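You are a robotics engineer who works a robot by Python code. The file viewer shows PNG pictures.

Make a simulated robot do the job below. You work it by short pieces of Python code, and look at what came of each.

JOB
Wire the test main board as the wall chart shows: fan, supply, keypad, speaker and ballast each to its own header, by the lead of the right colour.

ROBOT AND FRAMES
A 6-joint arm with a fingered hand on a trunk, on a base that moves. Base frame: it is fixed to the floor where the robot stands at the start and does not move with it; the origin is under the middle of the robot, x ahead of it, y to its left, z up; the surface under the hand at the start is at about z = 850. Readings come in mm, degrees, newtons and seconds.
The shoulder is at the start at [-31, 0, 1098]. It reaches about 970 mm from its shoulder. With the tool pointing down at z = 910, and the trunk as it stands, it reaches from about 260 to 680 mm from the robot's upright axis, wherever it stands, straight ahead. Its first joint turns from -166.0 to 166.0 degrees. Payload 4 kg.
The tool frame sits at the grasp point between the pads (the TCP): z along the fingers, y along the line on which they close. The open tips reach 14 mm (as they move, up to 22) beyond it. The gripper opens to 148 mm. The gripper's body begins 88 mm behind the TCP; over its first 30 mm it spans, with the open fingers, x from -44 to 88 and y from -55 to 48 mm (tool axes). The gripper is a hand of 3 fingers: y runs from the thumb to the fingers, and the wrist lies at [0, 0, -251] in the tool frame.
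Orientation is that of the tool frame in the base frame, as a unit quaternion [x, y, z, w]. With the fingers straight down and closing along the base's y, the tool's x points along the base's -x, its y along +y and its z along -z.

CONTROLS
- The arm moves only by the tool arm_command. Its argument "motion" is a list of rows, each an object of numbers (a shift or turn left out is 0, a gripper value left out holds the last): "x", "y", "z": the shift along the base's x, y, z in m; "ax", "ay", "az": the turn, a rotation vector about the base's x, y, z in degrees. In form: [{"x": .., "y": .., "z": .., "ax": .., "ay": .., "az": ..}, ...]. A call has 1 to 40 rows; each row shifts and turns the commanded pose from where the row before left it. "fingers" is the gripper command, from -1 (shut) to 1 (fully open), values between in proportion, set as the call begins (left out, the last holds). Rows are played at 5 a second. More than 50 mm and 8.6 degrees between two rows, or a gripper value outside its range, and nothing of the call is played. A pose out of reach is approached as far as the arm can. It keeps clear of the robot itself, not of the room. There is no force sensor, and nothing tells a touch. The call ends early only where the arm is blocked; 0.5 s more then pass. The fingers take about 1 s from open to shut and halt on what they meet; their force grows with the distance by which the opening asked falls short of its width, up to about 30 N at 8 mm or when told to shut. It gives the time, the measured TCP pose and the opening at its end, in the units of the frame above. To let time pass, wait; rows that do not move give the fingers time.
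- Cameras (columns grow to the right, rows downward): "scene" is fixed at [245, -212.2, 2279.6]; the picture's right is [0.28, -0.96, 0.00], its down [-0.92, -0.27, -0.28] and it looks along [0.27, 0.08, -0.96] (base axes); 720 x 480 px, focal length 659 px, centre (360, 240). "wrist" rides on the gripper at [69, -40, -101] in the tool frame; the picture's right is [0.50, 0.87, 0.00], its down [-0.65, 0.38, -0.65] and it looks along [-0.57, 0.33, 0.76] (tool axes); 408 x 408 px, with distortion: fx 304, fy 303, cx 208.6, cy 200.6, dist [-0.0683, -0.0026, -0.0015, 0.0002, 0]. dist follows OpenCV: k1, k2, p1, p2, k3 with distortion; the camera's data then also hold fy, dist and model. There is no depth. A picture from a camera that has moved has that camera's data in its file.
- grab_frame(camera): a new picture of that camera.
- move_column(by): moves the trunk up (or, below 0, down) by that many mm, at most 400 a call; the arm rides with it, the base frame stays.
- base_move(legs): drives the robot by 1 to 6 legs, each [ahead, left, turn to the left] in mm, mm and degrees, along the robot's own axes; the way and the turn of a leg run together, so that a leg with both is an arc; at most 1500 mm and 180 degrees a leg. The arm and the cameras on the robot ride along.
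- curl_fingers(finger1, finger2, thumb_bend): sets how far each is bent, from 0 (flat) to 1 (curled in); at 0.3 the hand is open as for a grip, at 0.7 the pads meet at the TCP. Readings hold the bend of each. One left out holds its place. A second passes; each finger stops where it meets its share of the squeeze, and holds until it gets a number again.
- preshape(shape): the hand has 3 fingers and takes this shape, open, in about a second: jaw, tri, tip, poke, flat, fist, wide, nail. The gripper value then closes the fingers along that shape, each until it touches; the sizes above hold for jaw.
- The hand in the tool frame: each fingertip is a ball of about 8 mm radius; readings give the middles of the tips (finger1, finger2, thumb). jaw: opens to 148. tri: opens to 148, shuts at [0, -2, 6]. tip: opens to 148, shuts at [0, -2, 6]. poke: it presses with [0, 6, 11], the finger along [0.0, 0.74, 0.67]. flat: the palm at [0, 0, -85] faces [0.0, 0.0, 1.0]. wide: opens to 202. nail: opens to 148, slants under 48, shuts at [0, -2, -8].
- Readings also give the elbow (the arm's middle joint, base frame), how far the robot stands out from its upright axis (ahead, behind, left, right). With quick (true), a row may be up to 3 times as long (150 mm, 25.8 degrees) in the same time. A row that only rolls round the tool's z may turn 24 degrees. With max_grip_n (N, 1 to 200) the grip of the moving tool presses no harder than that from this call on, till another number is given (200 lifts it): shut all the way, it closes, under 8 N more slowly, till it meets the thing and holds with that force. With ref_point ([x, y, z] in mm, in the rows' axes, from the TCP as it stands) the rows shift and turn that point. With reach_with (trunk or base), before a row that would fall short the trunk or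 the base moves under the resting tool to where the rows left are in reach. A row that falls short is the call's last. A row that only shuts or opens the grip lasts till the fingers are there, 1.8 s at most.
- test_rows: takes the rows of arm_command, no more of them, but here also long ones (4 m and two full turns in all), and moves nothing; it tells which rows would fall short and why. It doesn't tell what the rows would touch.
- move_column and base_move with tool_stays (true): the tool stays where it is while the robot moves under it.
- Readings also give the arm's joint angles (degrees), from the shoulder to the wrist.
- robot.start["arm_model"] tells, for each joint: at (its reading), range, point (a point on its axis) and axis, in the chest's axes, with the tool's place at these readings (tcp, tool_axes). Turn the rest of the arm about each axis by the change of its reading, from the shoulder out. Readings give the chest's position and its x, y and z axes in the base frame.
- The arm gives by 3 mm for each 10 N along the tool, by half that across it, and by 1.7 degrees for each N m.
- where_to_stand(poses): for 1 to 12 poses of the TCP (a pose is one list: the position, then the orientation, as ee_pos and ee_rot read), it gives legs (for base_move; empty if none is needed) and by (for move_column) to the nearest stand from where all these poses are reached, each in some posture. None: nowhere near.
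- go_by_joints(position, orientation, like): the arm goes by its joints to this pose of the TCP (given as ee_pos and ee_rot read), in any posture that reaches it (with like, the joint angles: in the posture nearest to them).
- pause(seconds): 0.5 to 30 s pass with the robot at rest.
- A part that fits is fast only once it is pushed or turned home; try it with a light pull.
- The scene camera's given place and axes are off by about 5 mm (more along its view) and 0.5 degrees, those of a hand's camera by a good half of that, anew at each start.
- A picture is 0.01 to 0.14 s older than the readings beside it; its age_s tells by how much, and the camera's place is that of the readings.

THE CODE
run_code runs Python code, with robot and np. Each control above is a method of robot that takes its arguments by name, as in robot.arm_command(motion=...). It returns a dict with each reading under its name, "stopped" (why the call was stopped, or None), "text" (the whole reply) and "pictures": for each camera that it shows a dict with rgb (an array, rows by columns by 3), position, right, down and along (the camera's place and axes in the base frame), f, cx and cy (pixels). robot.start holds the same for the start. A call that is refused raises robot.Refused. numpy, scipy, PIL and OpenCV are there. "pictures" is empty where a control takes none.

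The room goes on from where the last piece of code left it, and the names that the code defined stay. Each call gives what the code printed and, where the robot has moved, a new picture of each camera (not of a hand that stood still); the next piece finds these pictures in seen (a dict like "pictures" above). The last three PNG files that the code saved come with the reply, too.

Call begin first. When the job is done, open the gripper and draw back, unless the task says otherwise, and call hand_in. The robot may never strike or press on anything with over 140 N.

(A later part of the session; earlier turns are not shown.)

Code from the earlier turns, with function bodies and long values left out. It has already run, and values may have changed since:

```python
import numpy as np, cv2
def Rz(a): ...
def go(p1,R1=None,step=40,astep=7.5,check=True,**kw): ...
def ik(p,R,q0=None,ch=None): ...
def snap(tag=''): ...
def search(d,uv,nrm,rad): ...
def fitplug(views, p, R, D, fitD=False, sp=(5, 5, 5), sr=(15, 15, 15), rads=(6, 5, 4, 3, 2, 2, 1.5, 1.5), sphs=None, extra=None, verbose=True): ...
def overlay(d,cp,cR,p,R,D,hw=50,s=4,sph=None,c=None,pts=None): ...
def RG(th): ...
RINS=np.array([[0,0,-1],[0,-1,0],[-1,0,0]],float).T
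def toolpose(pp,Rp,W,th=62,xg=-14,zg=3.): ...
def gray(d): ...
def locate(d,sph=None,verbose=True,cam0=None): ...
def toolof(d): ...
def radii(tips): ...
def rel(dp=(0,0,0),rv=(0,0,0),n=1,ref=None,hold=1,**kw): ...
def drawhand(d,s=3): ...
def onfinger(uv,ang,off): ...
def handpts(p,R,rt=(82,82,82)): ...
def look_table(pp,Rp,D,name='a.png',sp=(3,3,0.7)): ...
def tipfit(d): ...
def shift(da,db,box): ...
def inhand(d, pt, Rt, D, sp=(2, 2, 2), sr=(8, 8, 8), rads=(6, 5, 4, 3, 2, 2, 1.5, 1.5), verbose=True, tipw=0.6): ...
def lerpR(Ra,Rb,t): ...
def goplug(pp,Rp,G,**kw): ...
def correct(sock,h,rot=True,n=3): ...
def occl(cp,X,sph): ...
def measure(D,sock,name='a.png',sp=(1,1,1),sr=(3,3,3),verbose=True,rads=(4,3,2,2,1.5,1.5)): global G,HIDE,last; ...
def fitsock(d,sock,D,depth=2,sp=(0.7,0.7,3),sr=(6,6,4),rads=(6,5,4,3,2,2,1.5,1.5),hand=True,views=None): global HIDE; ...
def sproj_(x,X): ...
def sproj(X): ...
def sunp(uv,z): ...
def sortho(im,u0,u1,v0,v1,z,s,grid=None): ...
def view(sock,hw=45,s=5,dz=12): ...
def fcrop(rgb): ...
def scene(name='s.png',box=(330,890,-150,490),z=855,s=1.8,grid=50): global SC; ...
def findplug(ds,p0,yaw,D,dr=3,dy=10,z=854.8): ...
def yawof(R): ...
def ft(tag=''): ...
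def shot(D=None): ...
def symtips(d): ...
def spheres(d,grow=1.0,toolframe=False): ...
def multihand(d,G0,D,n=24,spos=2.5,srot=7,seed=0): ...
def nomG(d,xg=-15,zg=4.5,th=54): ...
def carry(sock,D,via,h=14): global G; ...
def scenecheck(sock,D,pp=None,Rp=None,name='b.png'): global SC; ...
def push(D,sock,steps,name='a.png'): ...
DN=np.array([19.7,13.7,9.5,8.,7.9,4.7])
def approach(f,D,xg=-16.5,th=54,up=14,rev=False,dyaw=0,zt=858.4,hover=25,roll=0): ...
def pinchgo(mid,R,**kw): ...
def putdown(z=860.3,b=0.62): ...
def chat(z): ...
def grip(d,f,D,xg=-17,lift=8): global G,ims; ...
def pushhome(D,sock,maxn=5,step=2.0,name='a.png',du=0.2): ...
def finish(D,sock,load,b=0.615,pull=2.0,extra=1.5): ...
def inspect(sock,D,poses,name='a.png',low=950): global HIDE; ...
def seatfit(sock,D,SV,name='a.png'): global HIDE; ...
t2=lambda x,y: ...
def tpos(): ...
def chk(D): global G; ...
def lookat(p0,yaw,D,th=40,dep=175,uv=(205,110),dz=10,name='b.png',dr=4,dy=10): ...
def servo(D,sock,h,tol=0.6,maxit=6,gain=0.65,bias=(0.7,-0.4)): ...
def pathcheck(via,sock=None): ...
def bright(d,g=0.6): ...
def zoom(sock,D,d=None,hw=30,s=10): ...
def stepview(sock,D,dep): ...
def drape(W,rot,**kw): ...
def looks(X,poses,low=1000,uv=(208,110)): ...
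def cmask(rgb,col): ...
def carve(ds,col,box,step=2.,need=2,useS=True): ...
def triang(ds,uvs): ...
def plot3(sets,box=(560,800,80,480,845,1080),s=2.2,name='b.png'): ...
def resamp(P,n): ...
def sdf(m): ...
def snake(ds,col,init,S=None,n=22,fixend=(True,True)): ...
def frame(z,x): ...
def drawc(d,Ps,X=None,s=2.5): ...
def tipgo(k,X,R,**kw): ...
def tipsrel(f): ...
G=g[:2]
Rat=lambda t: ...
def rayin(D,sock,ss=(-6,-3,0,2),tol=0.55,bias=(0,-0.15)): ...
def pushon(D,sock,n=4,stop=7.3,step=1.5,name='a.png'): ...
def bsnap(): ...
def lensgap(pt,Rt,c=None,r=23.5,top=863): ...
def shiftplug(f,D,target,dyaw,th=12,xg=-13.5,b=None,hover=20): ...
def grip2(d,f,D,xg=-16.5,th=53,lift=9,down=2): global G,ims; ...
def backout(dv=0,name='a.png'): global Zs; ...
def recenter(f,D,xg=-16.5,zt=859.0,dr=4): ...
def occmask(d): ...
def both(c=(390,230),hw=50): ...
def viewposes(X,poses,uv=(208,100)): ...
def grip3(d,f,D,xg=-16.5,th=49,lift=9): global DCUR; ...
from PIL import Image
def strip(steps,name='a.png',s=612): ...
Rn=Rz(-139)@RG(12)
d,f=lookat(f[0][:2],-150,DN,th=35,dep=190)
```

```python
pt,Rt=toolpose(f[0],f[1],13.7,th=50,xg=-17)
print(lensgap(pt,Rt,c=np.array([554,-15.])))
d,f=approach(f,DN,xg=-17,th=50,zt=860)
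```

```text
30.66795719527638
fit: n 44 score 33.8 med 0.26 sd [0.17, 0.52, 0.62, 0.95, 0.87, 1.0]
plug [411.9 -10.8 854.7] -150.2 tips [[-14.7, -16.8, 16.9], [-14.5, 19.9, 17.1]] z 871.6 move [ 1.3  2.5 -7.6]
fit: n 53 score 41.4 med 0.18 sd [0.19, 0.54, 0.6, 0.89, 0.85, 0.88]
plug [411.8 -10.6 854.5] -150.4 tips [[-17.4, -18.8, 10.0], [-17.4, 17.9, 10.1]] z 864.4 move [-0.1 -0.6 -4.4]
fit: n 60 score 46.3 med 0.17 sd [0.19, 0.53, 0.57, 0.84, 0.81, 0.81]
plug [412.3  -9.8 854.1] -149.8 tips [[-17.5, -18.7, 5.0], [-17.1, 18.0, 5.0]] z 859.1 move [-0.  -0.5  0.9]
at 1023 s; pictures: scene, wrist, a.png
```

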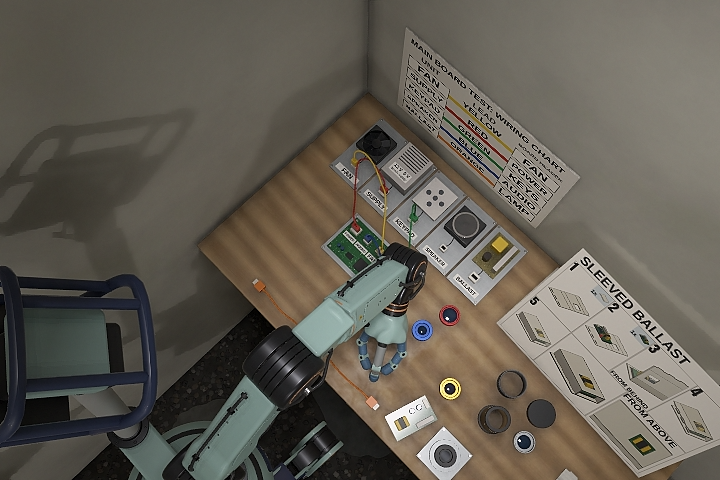

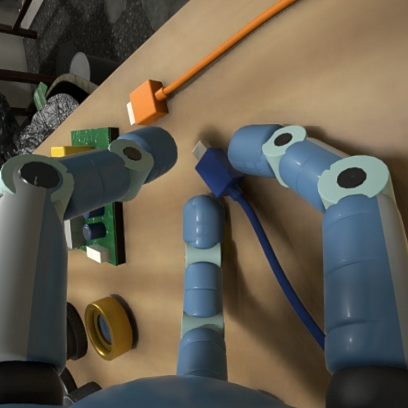

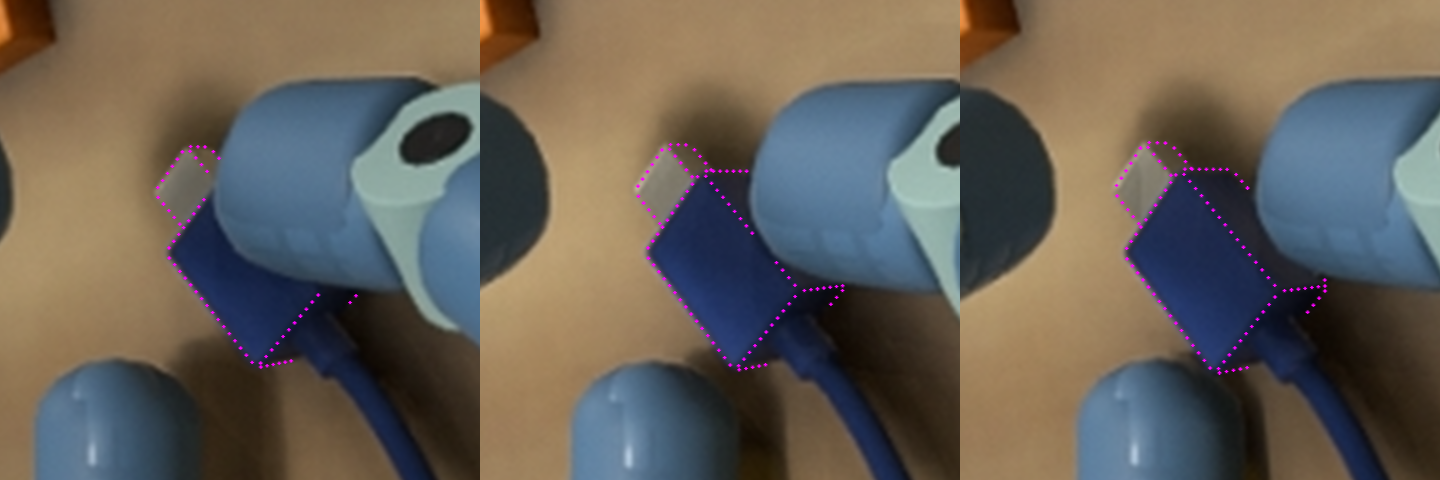

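```python
g=grip3(d,f,DN,xg=-17,th=50)
```

```text
near tips [[15.3, 8.1, 5.9], [-15.3, 7.3, 6.0]] sep 30.6 [0.65, 0.65, 0.63] z 869.9
    plug [412.3 -10.  853.8] [-148.4    0.5    0.4] [[-16.6, -15.3, 6.6], [-15.2, 15.3, 6.9]] 36
down tips [[15.5, 8.5, 5.3], [-14.0, 8.0, 5.7]] sep 29.5 [0.65, 0.65, 0.63] z 869.5
    plug [411.7 -11.2 854.4] [-150.3    0.1    1. ] [[-17.4, -15.9, 5.9], [-16.9, 13.6, 5.5]] 35
medium tips [[13.0, 5.7, 8.1], [-13.4, 4.2, 9.2]] sep 26.5 [0.66, 0.66, 0.63] z 868.5
up tips [[13.5, 7.1, 8.4], [-13.0, 5.8, 9.4]] sep 26.6 [0.65, 0.65, 0.63] z 875.5
full tips [[12.1, 2.5, 6.4], [-13.8, 4.2, 7.7]] sep 26.0 [0.68, 0.66, 0.63] z 875.5
fit: n 45 score 36.2 med 0.22 sd [0.52, 0.24, 0.93, 1.15, 1.84, 1.7]
in hand: tips [[-16.7, -13.1, 5.0], [-16.3, 12.9, 4.7], [-2.4, -2.2, 24.9]] theta 50.9 x_t [-0.018, -0.997, -0.071]
at 1028 s; pictures: scene, wrist, a.png
```

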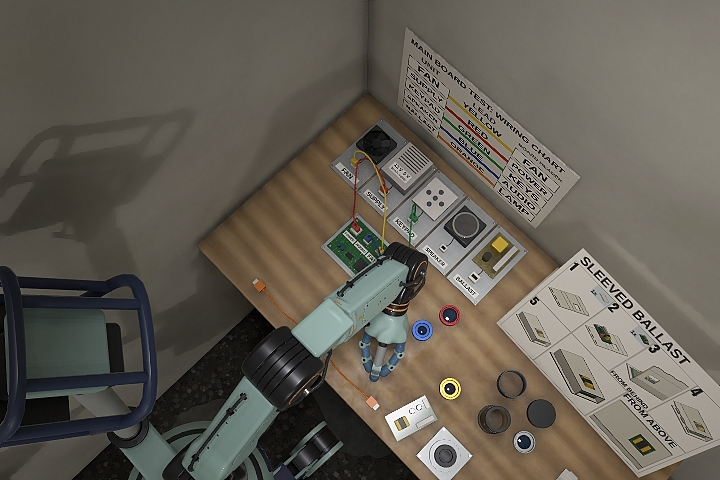

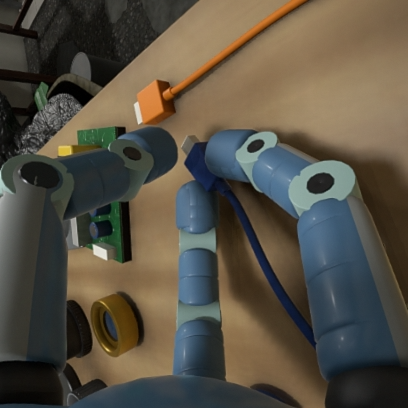

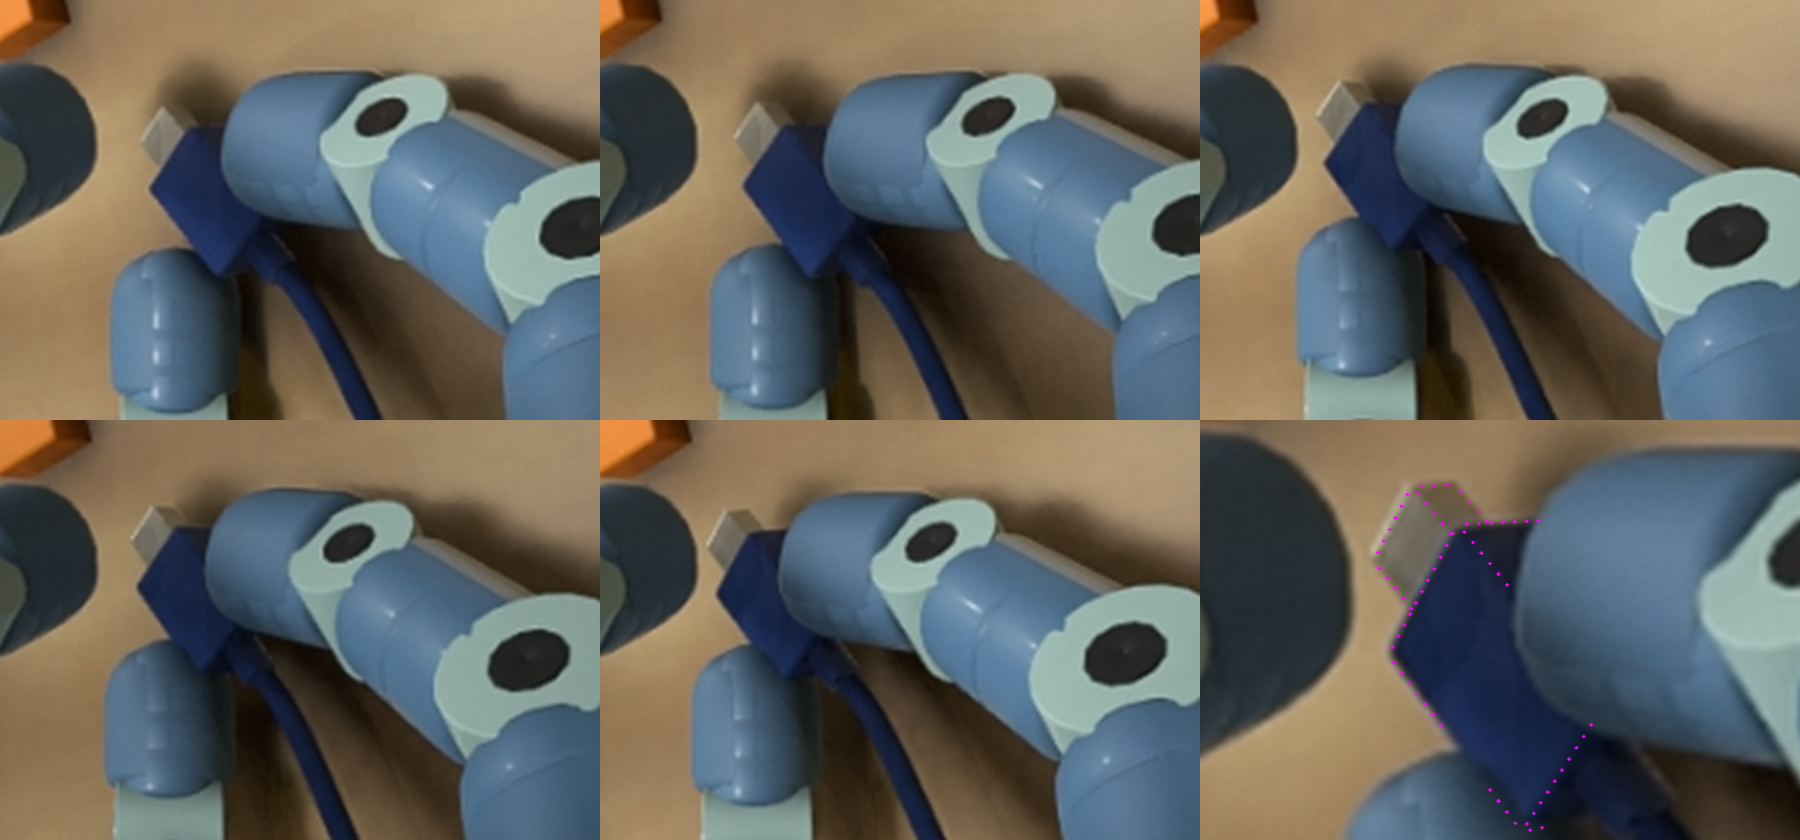

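```python
print(G, type(g))
d=snap()
pp0=d['p']+d['R']@G[0]; R0c=d['R']@G[1]
print(pp0)
via=[(0.05,[425,15,890]),(0.2,[450,50,935]),(0.5,[490,95,1000]),(0.85,[545,130,1065]),(1,[610,140,1095]),(1,[690,120,1085]),(1,[735,85,1040]),(1,[728,62,980])]
A0=np.array([610.7,209.6,905])
for t,pos in via:
    Rp=lerpR(R0c,RINS,t); pos=np.array(pos,float)
    Rt=Rp@G[1].T; pt=pos-Rt@G[0]
    q,e=ik(pt,Rt)
    ce=pos+Rp@np.array([-27,0,0])
    print(t,pos,np.round(q),round(float(e),2),'dist',round(np.linalg.norm(ce-A0)),'wrist',np.round(pt-251*Rt[:,2]))
```

```text
(array([-0.9, -3.3, 22.9]), array([[-0. , -1. , -0.1],
       [-0.6,  0.1, -0.8],
       [ 0.8,  0. , -0.6]])) <class 'tuple'>
[409.  -13.1 863.3]
0.05 [425.  15. 890.] [ -3.  21.   0.  87. -20. 100. -21.] 0.0 dist 244 wrist [ 597.  114. 1079.]
0.2 [450.  50. 935.] [ -5.  14.   0.  84. -15.  98. -16.] 0.0 dist 206 wrist [ 580.  126. 1164.]
0.5 [ 490.   95. 1000.] [-7.  1.  0. 86. -8. 85. -5.] 0.0 dist 188 wrist [ 511.  132. 1271.]
0.85 [ 545.  130. 1065.] [-10. -12.   0.  96. -10.  59.  12.] 0.0 dist 211 wrist [ 428.  141. 1312.]
1 [ 610.  140. 1095.] [-11. -10.   0.  94. -15.  46.  22.] 0.0 dist 228 wrist [ 440.  149. 1310.]
1 [ 690.  120. 1085.] [-6.  2.  0. 80. -9. 47. 14.] 0.0 dist 239 wrist [ 520.  129. 1300.]
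1 [ 735.   85. 1040.] [-1.  9.  0. 77. -4. 42.  7.] 0.0 dist 239 wrist [ 565.   94. 1255.]
1 [728.  62. 980.] [ 2. 10.  0. 86. -0. 32.  3.] 0.0 dist 214 wrist [ 558.   71. 1195.]
at 1028 s; pictures: none, as the robot has not moved
```

```python
def run_via(via,name='a.png'):
    ims=[]
    for t,pos in via:
        goplug(np.array(pos,float),lerpR(R0c,RINS,t),G,step=15,astep=4)
        d=snap(); ims.append(d['rgb']); ft(str(pos))
    n=len(ims); s=min(612,1800//n)
    Image.fromarray(np.hstack([np.array(Image.fromarray(i).resize((s,s),Image.BICUBIC)) for i in ims])).save(name)
    return d
d=run_via(via[:5])
```

```text
[425, 15, 890] tips [[12.1, 2.5, 6.4], [-13.8, 4.2, 7.7]] sep 26.0 [0.68, 0.66, 0.63] z 904.9
[450, 50, 935] tips [[12.1, 2.5, 6.4], [-13.8, 4.2, 7.7]] sep 26.0 [0.68, 0.66, 0.63] z 950.8
[490, 95, 1000] tips [[12.1, 2.5, 6.4], [-13.9, 5.3, 7.3]] sep 26.2 [0.68, 0.66, 0.63] z 1023.1
[545, 130, 1065] tips [[12.1, 2.5, 6.4], [-13.9, 5.3, 7.3]] sep 26.2 [0.68, 0.66, 0.63] z 1087.7
[610, 140, 1095] tips [[12.1, 2.5, 6.4], [-13.9, 5.3, 7.3]] sep 26.2 [0.68, 0.66, 0.63] z 1114.4
at 1036 s; pictures: scene, wrist, a.png
```

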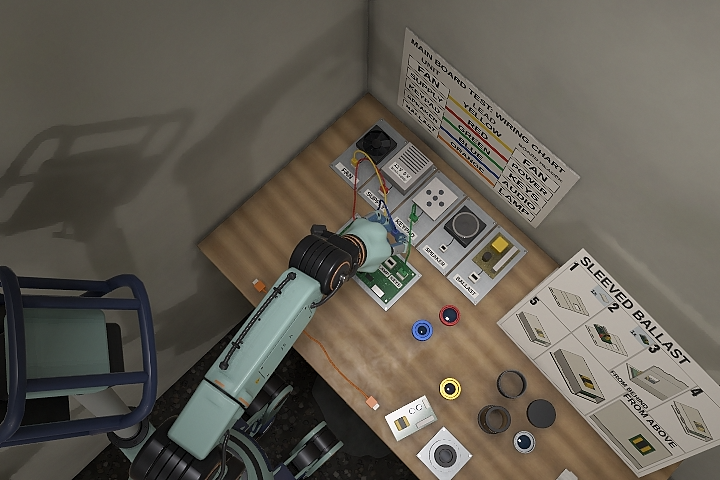

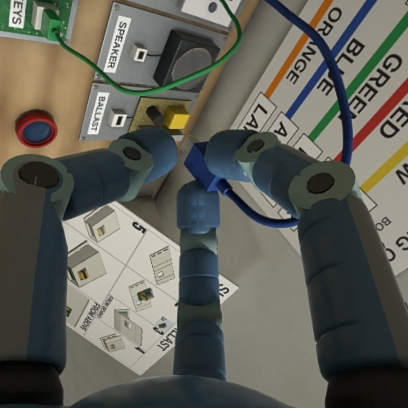

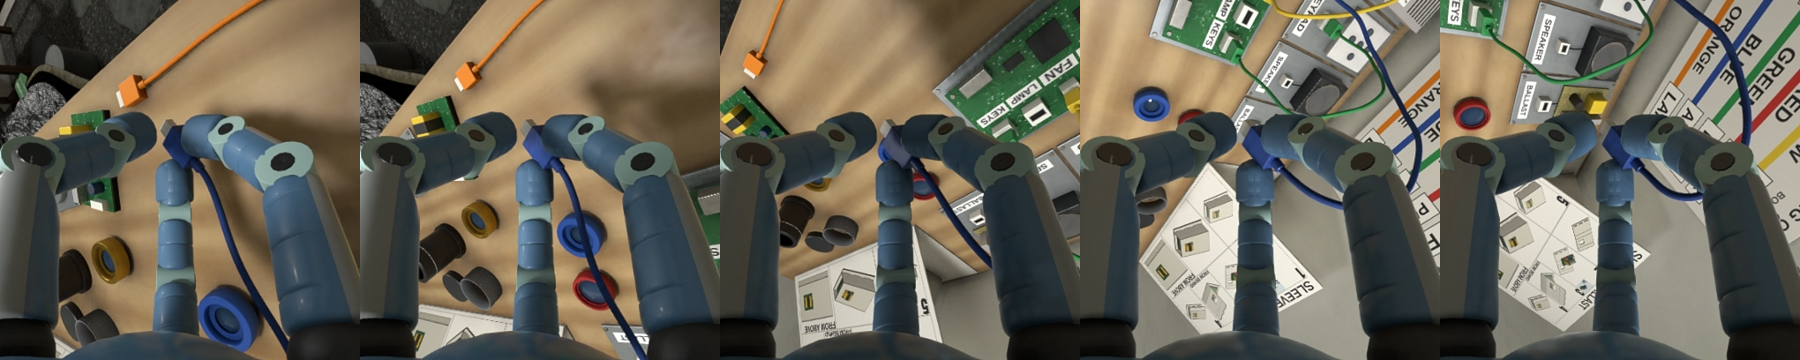

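```python
d=run_via([(1,[665,115,1080]),(1,[710,85,1050]),(1,[722,62,1000])])
o=scene('b.png',box=(520,890,-80,420),s=2.4)
```

```text
[665, 115, 1080] tips [[12.1, 2.5, 6.4], [-13.9, 5.3, 7.3]] sep 26.2 [0.68, 0.66, 0.63] z 1101.0
[710, 85, 1050] tips [[12.1, 2.5, 6.4], [-13.9, 5.3, 7.3]] sep 26.2 [0.68, 0.66, 0.63] z 1068.1
[722, 62, 1000] tips [[12.1, 2.5, 6.4], [-13.9, 5.3, 7.3]] sep 26.2 [0.68, 0.66, 0.63] z 1018.8
at 1040 s; pictures: scene, wrist, a.png, b.png
```

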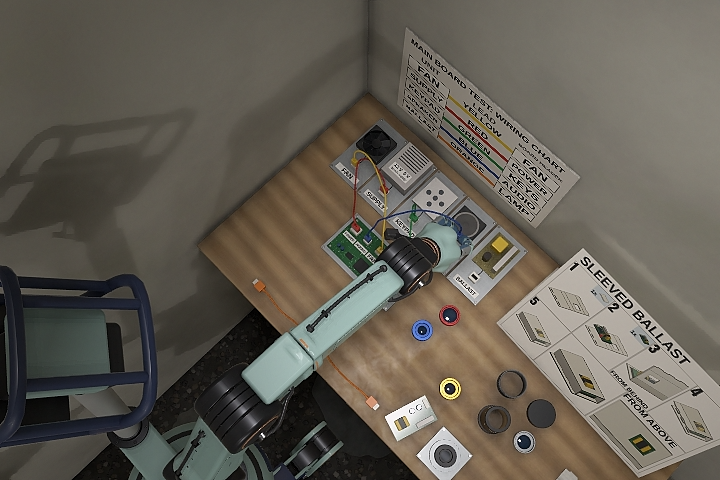

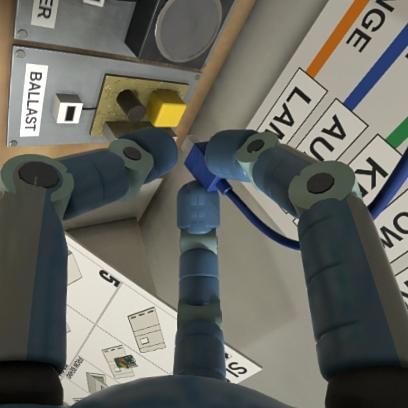

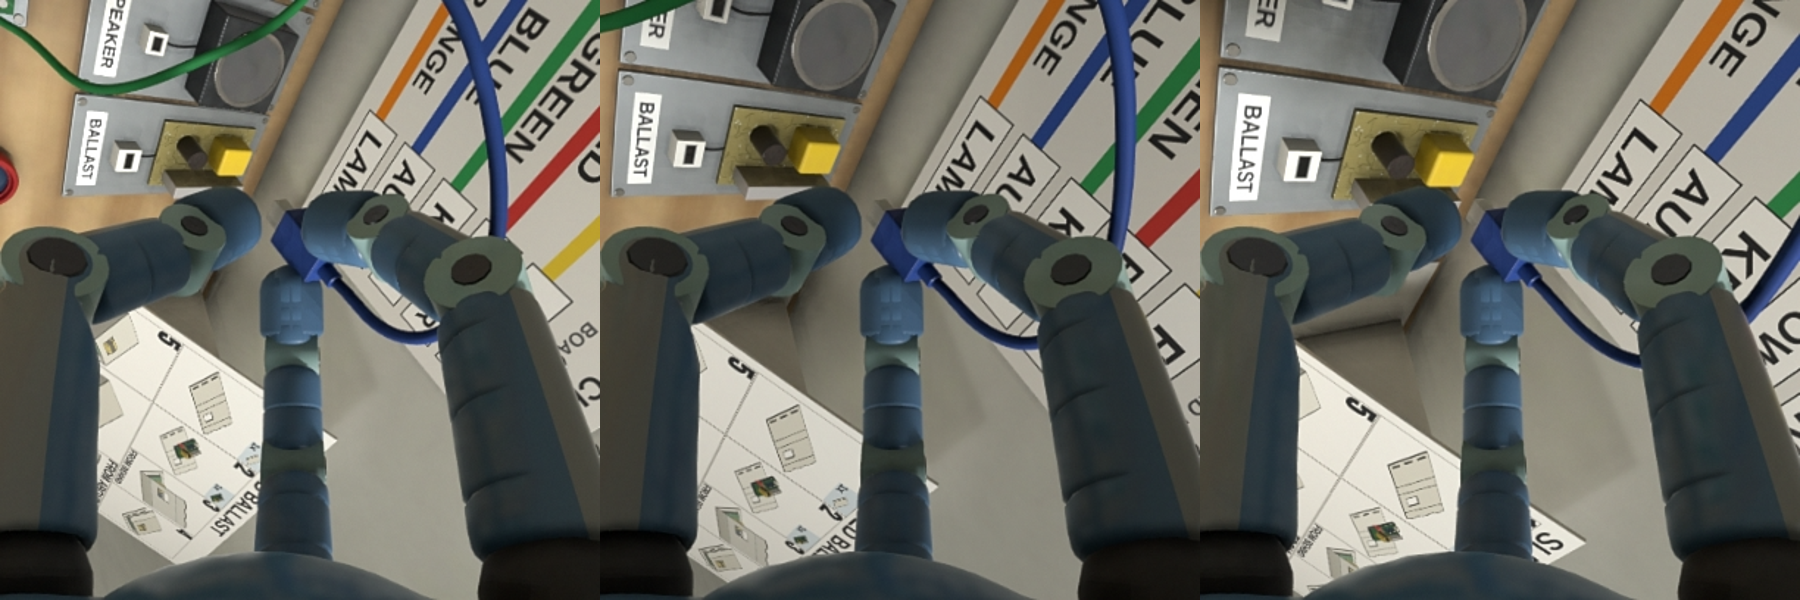

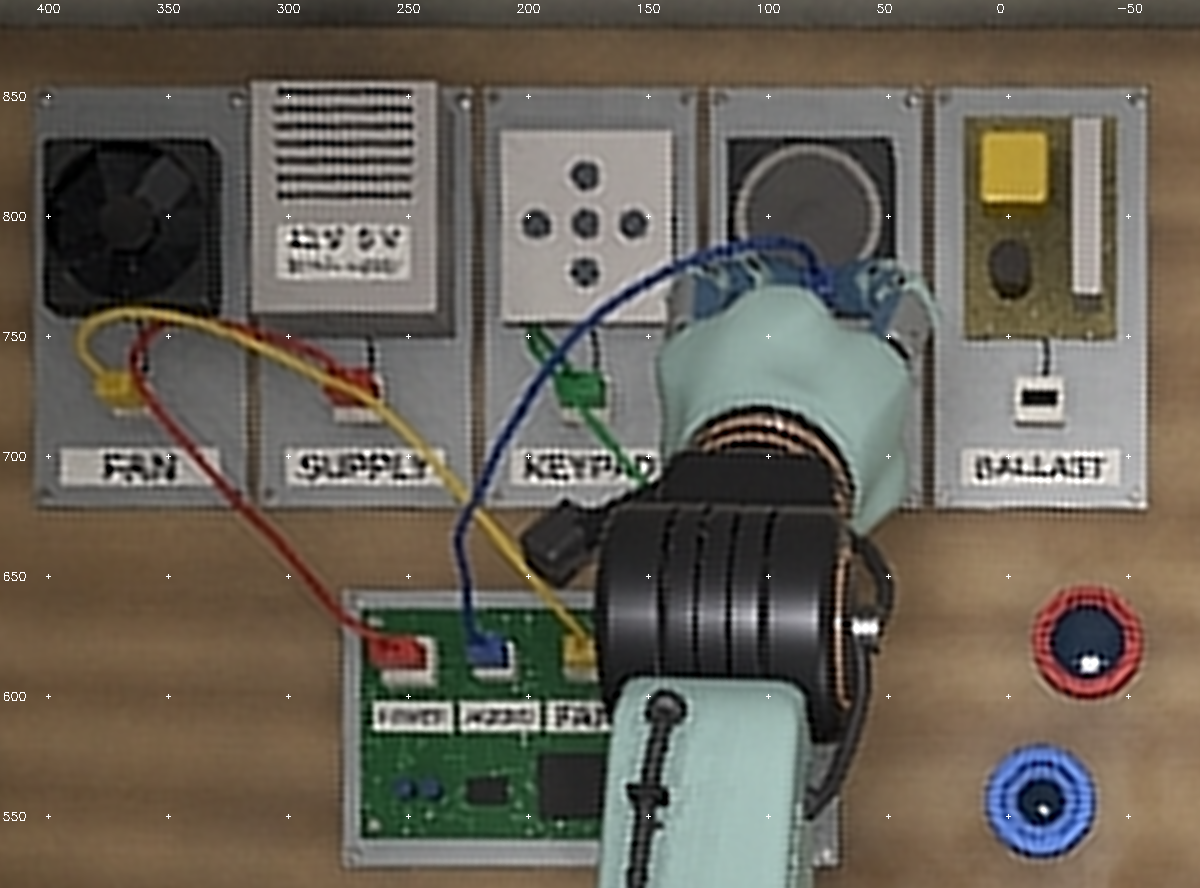

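```python
d=run_via([(1,[695,62,985]),(1,[692,65,935]),(1,[708,73,903]),(1,[719,79,888])],name='c.png')
o=scene('b.png',box=(520,890,-80,420),s=2.4)
m=measure(DN,'spk',sp=(2,2,2),sr=(5,5,5))
```

```text
[695, 62, 985] tips [[12.1, 2.5, 6.4], [-13.9, 5.3, 7.3]] sep 26.2 [0.68, 0.66, 0.63] z 1005.6
[692, 65, 935] tips [[12.1, 2.5, 6.4], [-13.9, 5.3, 7.3]] sep 26.2 [0.68, 0.66, 0.63] z 954.6
[708, 73, 903] tips [[12.1, 2.5, 6.4], [-13.9, 5.3, 7.3]] sep 26.2 [0.68, 0.66, 0.63] z 922.4
[719, 79, 888] tips [[12.1, 2.5, 6.4], [-13.9, 5.3, 7.3]] sep 26.2 [0.68, 0.66, 0.63] z 908.5
locate: n 50 in 47 med 0.16 corr [0.22, -0.16, 0.41, -0.06, 0.01, 0.06] sd [0.19, 0.13, 0.25]
fit: n 37 score 30.5 med 0.09 sd [0.47, 0.24, 0.79, 1.2, 1.86, 1.7]
in hand: tips [[-17.5, -13.0, 5.3], [-17.8, 13.1, 4.2], [-3.4, -2.2, 25.4]] theta 52.1 x_t [-0.027, -0.998, -0.064]
nose-socket [0.48, -1.81, 13.25] turn [0.7, 1.3, 0.4] score 31 nloc 47 tool [708.7, 79.2, 909.1] G [-1.0, -3.2, 23.7]
at 1045 s; pictures: scene, wrist, c.png, b.png, a.png
```

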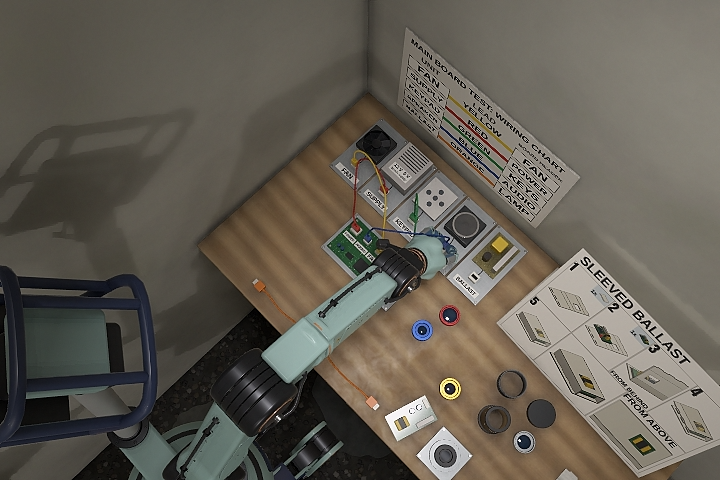

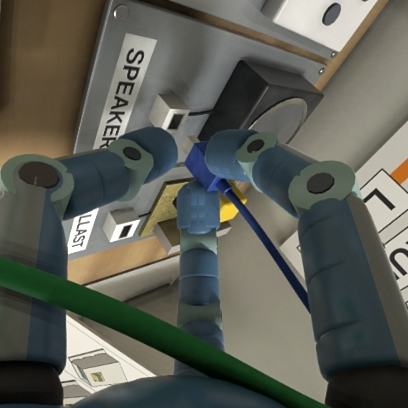

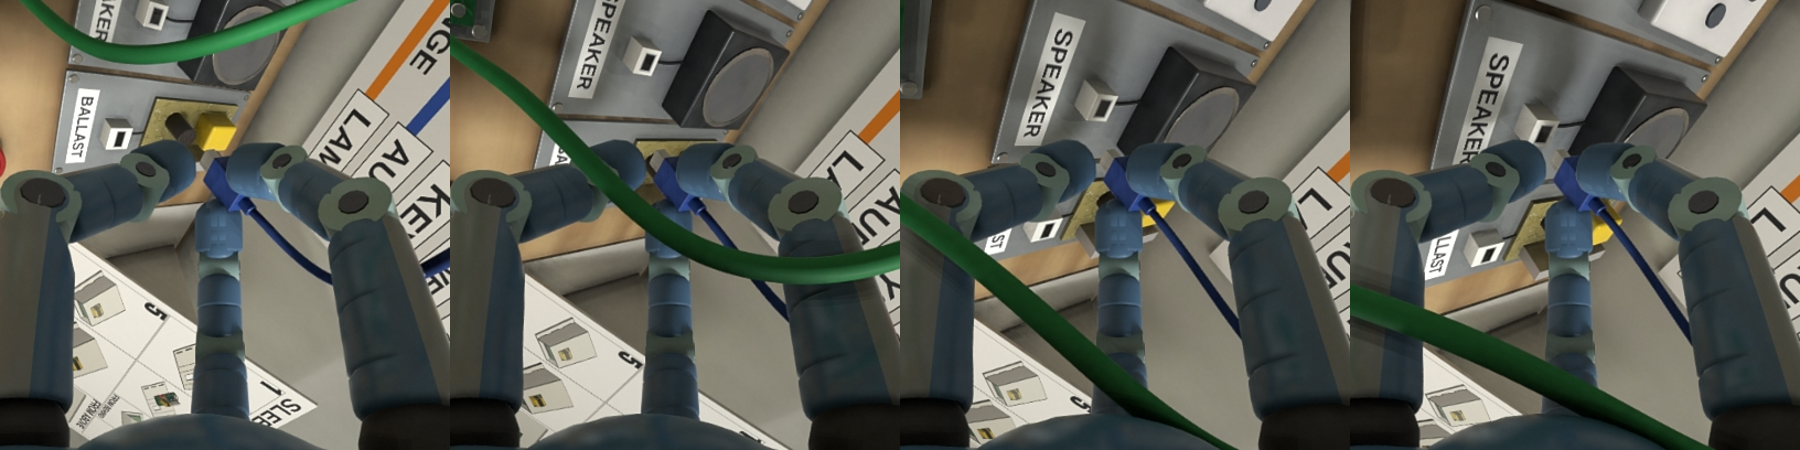

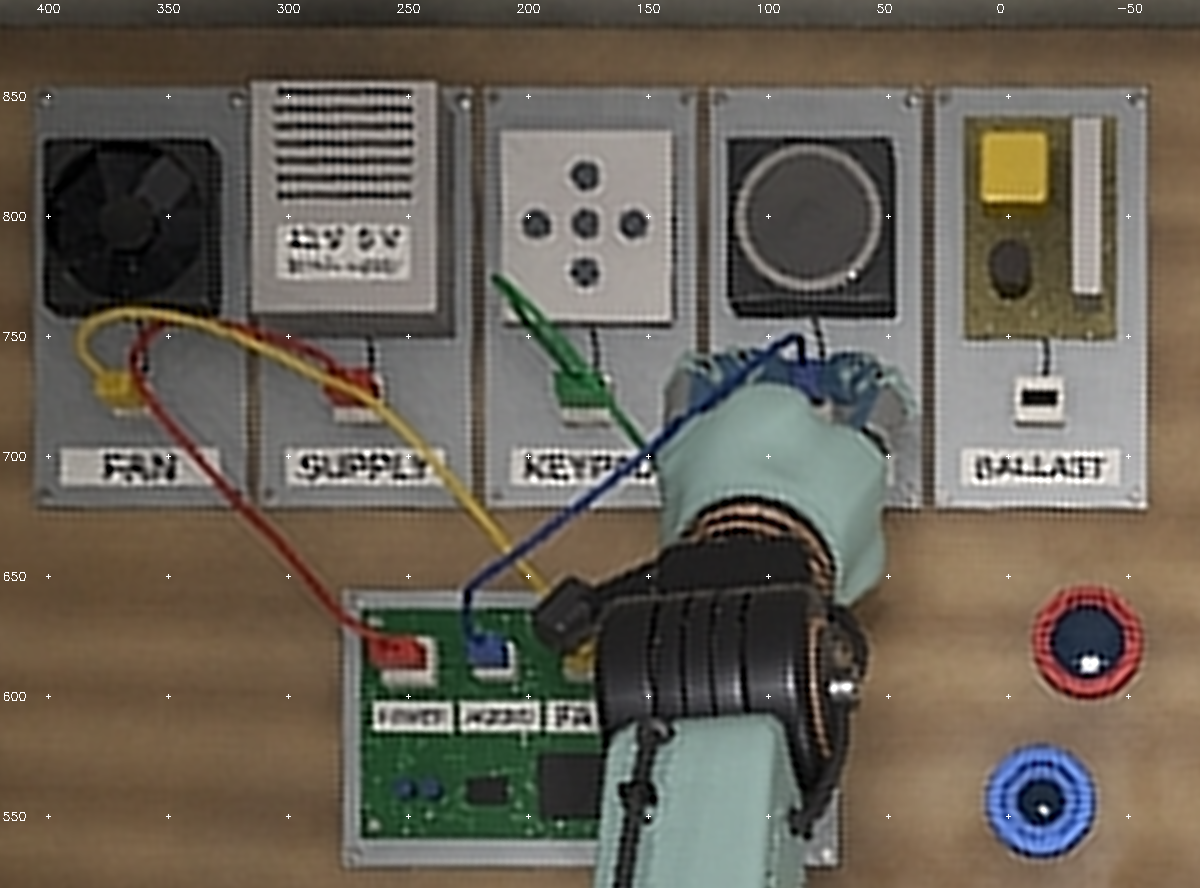

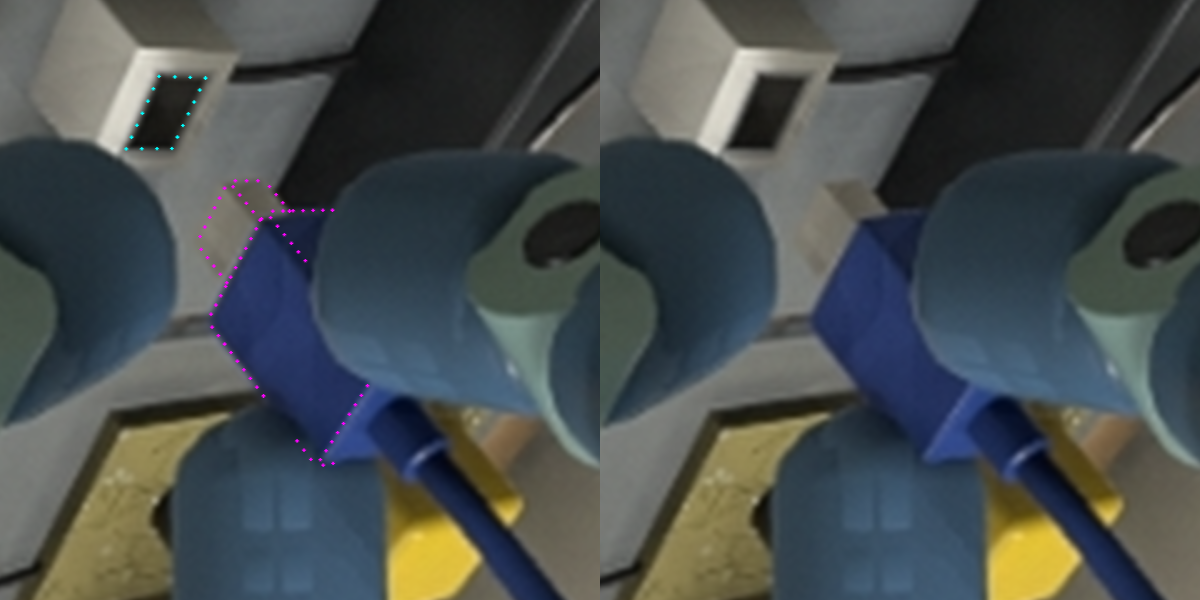

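```python
correct('spk',7,n=3);m=measure(DN,'spk',name='c.png')
Zs=rayin(DN,'spk',(-5,0.5),tol=0.6,bias=(0.2,-0.1));z_start=last['p'][2];print(z_start)
```

```text
locate: n 51 in 46 med 0.18 corr [0.36, 0.0, 0.22, -0.02, -0.0, 0.06] sd [0.19, 0.13, 0.25]
fit: n 44 score 30.4 med 0.23 sd [0.37, 0.2, 0.63, 1.11, 1.62, 1.51]
in hand: tips [[-17.6, -13.2, 5.5], [-17.8, 13.0, 4.4], [-3.4, -2.4, 25.5]] theta 51.6 x_t [-0.032, -0.997, -0.066]
nose-socket [-0.13, 0.54, 4.58] turn [-0.0, -0.7, 0.1] score 30 nloc 46 tool [708.8, 81.3, 900.9] G [-1.2, -3.2, 23.8]
nose-socket [-3.46, 0.51, 5.04] turn [-0.1, -0.8, 0.1] score 30 nloc 44 tool [705.5, 81.2, 901.4] G [-1.2, -3.2, 23.8]
nose-socket [-2.67, 1.32, 3.86] turn [-0.1, -0.9, 0.0] score 30 nloc 47 tool [706.3, 82.0, 900.2] G [-1.2, -3.2, 23.8]
nose-socket [-3.39, 1.94, 2.89] turn [-0.1, -1.0, 0.1] score 31 nloc 49 tool [705.6, 82.7, 899.3] G [-1.3, -3.2, 23.8]
 s -5 ray [ 0.6 -0.5 -0.6]
nose-socket [-0.45, 0.9, 0.08] turn [0.0, -0.8, 0.1] score 26 nloc 42 tool [708.5, 81.7, 896.4] G [-1.3, -3.1, 23.8]
nose-socket [0.89, -0.22, 0.06] turn [0.1, -0.5, 0.1] score 26 nloc 44 tool [709.7, 80.6, 896.4] G [-1.3, -3.1, 23.9]
 s 0.5 ray [ 0.6 -0.5 -0.6]
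896.3954429152167
at 1050 s; pictures: scene, wrist, c.png
```

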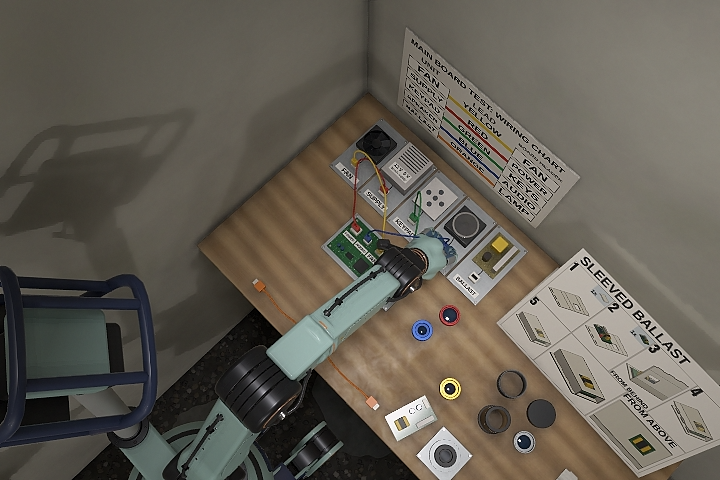

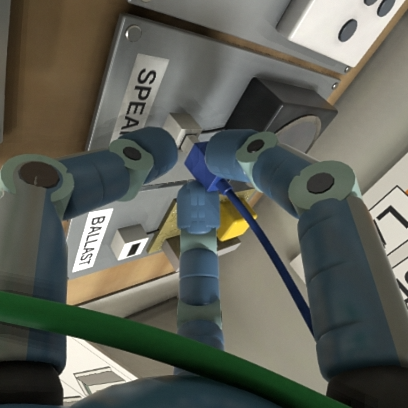

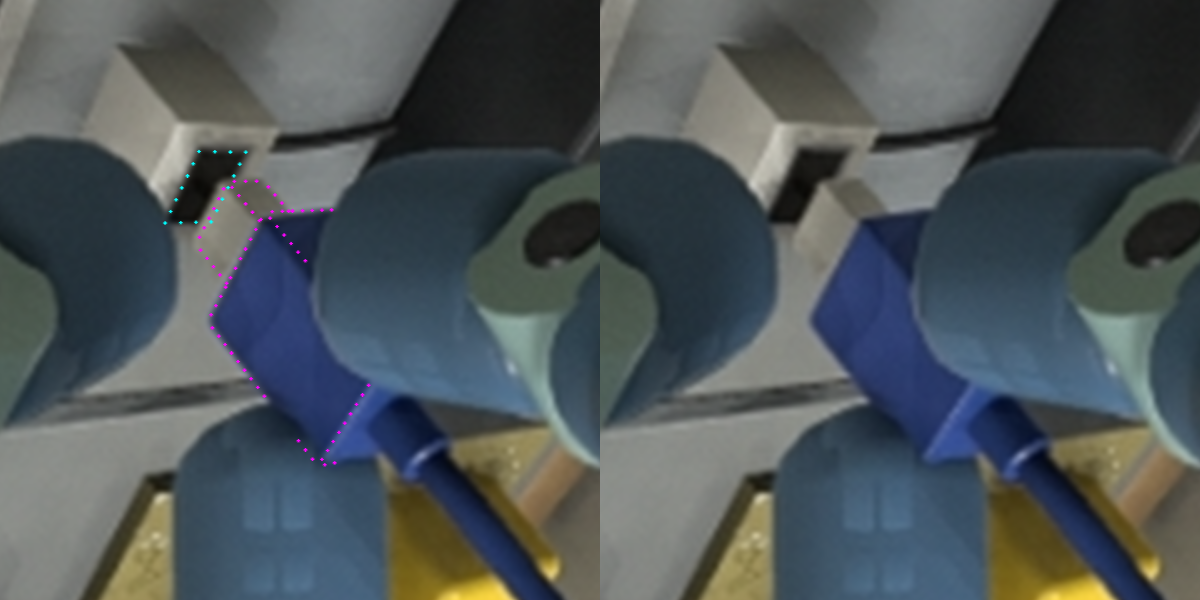

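```python
def feed(D,sock,steps,name='a.png'):
    Zs=[zoom(sock,D)]
    for dp in steps:
        rel(dp); measure(D,sock,name='t.png',verbose=False); Zs.append(zoom(sock,D))
    import os
    Zs=[np.array(z) for z in Zs]
    while len(Zs)%3: Zs.append(np.zeros_like(Zs[0]))
    Image.fromarray(np.vstack([np.hstack(Zs[i:i+3]) for i in range(0,len(Zs),3)])).save(name)
feed(DN,'spk',[[0.9,-0.5,-1],[0.3,0,-1.5],[0.3,0,-1.5]])
```

```text
nose-socket [2.46, -1.13, -0.46] turn [-0.0, 0.6, 0.1] score 27 nloc 48 tool [710.8, 79.6, 895.8] G [-1.2, -2.8, 24.0]
nose-socket [2.64, -0.94, -1.26] turn [0.3, 0.5, 0.4] score 27 nloc 44 tool [711.0, 80.0, 894.9] G [-1.3, -2.7, 23.9]
nose-socket [3.0, -1.32, -2.55] turn [-0.8, 0.4, -1.3] score 27 nloc 45 tool [710.8, 79.7, 893.5] G [-1.6, -2.2, 24.2]
at 1052 s; pictures: scene, wrist, t.png, a.png
```

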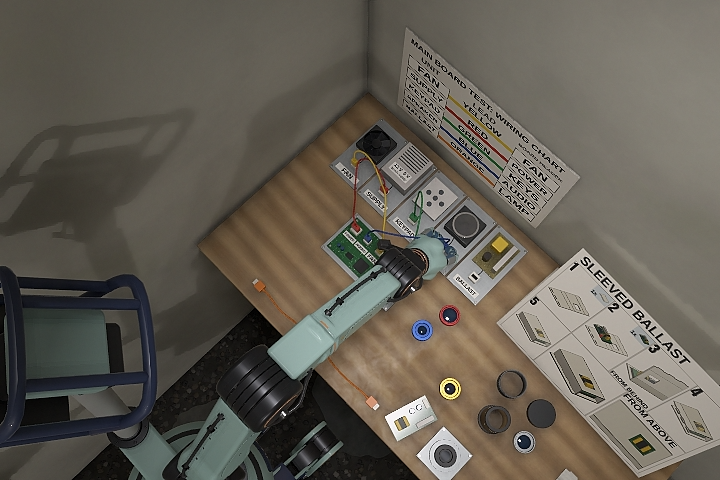

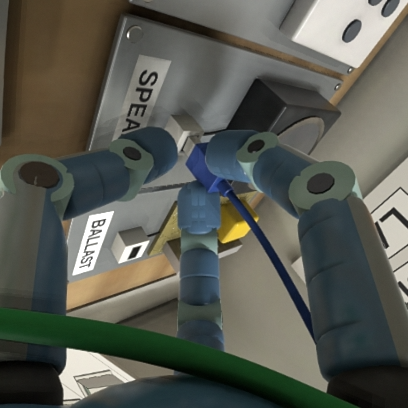

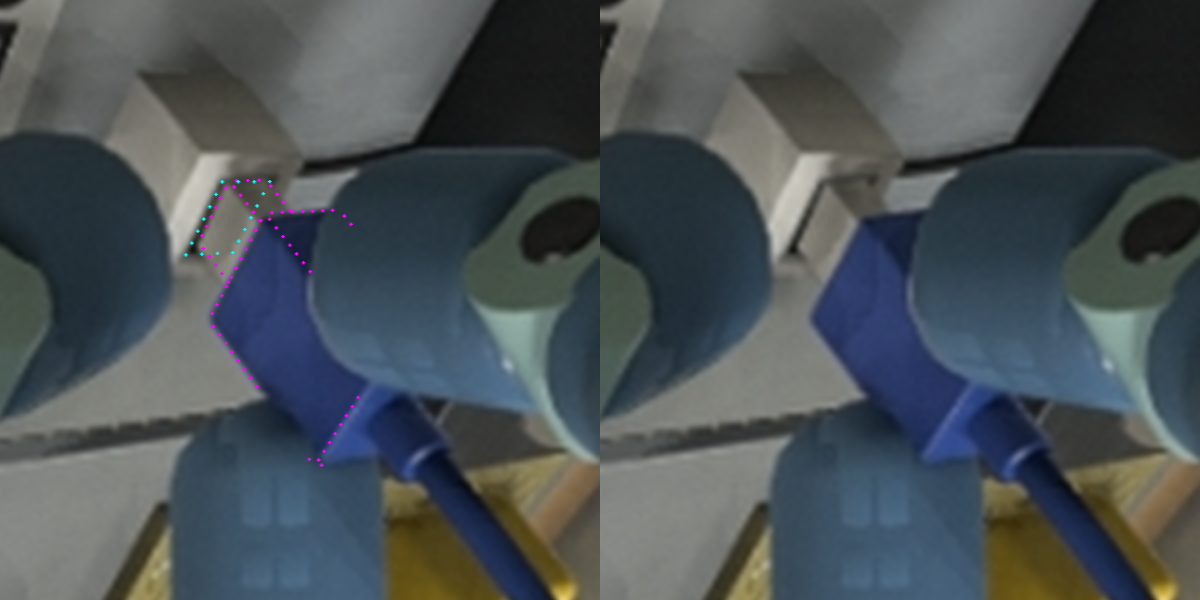

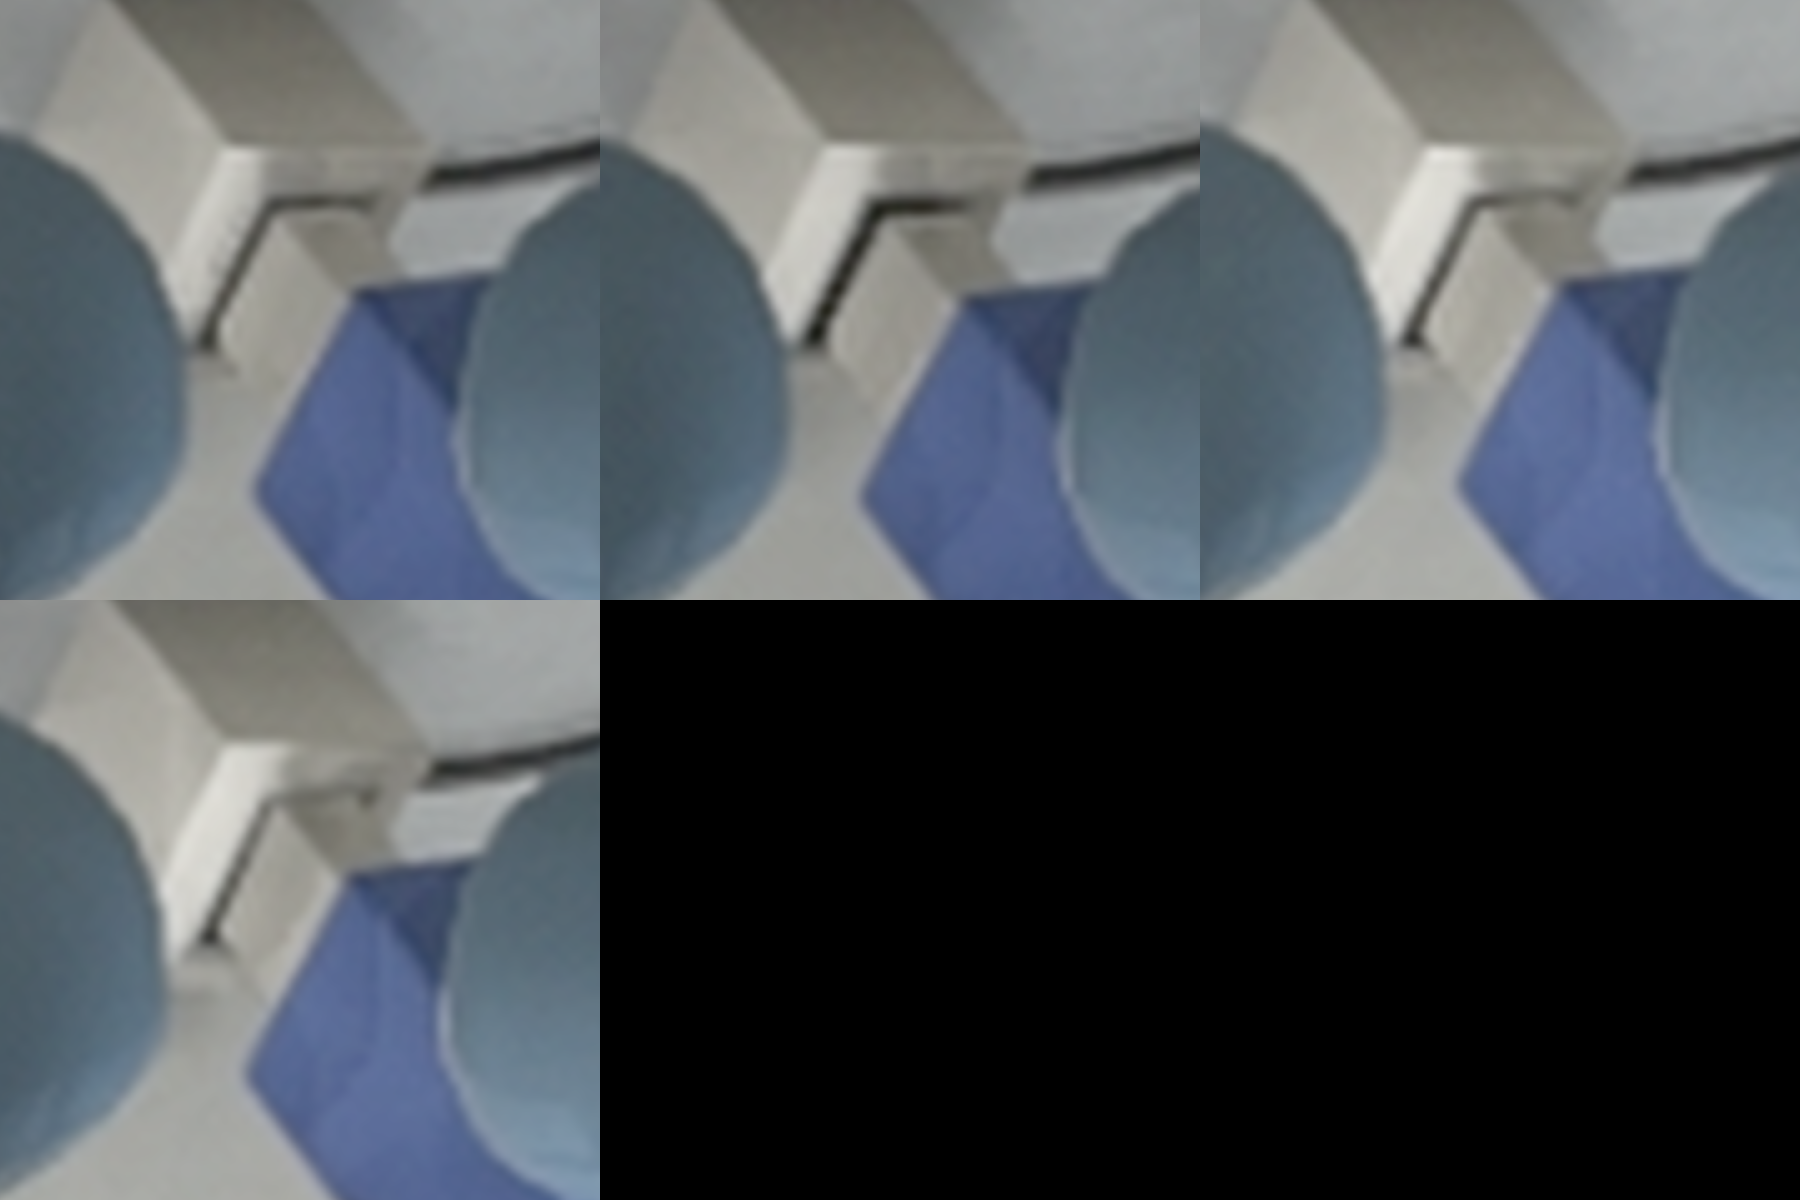

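```python
rel([0,-0.3,0])
tot=4+pushon(DN,'spk',4,stop=7.6);print(tot,z_start-last['p'][2])
```

```text
nose-socket [3.04, -1.52, -2.81] turn [-1.2, -0.4, -1.4] score 26 nloc 45 tool [711.1, 79.7, 893.0] G [-1.8, -2.2, 23.9]
    tips [[10.2, 4.3, 6.3], [-13.9, 5.3, 7.3]] sep 24.1 [0.68, 0.66, 0.63] z 893.5
nose-socket [2.69, -1.27, -2.78] turn [-0.6, -0.1, -1.5] score 25 nloc 47 tool [710.6, 80.4, 892.4] G [-2.1, -1.7, 23.5]
    tips [[10.2, 4.3, 6.3], [-13.9, 5.3, 7.3]] sep 24.1 [0.68, 0.65, 0.63] z 891.6
nose-socket [2.99, -1.59, -3.13] turn [0.8, -1.6, -1.2] score 26 nloc 44 tool [711.5, 80.3, 891.7] G [-2.2, -1.8, 23.0]
    tips [[10.8, 4.8, 5.6], [-13.2, 6.4, 8.2]] sep 24.2 [0.68, 0.65, 0.63] z 891.5
nose-socket [2.24, -1.61, -4.41] turn [0.1, -0.0, -1.3] score 22 nloc 43 tool [709.6, 79.9, 889.7] G [-1.8, -0.7, 22.9]
    tips [[10.5, 5.0, 6.8], [-13.2, 6.4, 8.2]] sep 23.8 [0.67, 0.65, 0.63] z 889.3
10.0 6.745296160659905
at 1056 s; pictures: scene, wrist, a.png
```

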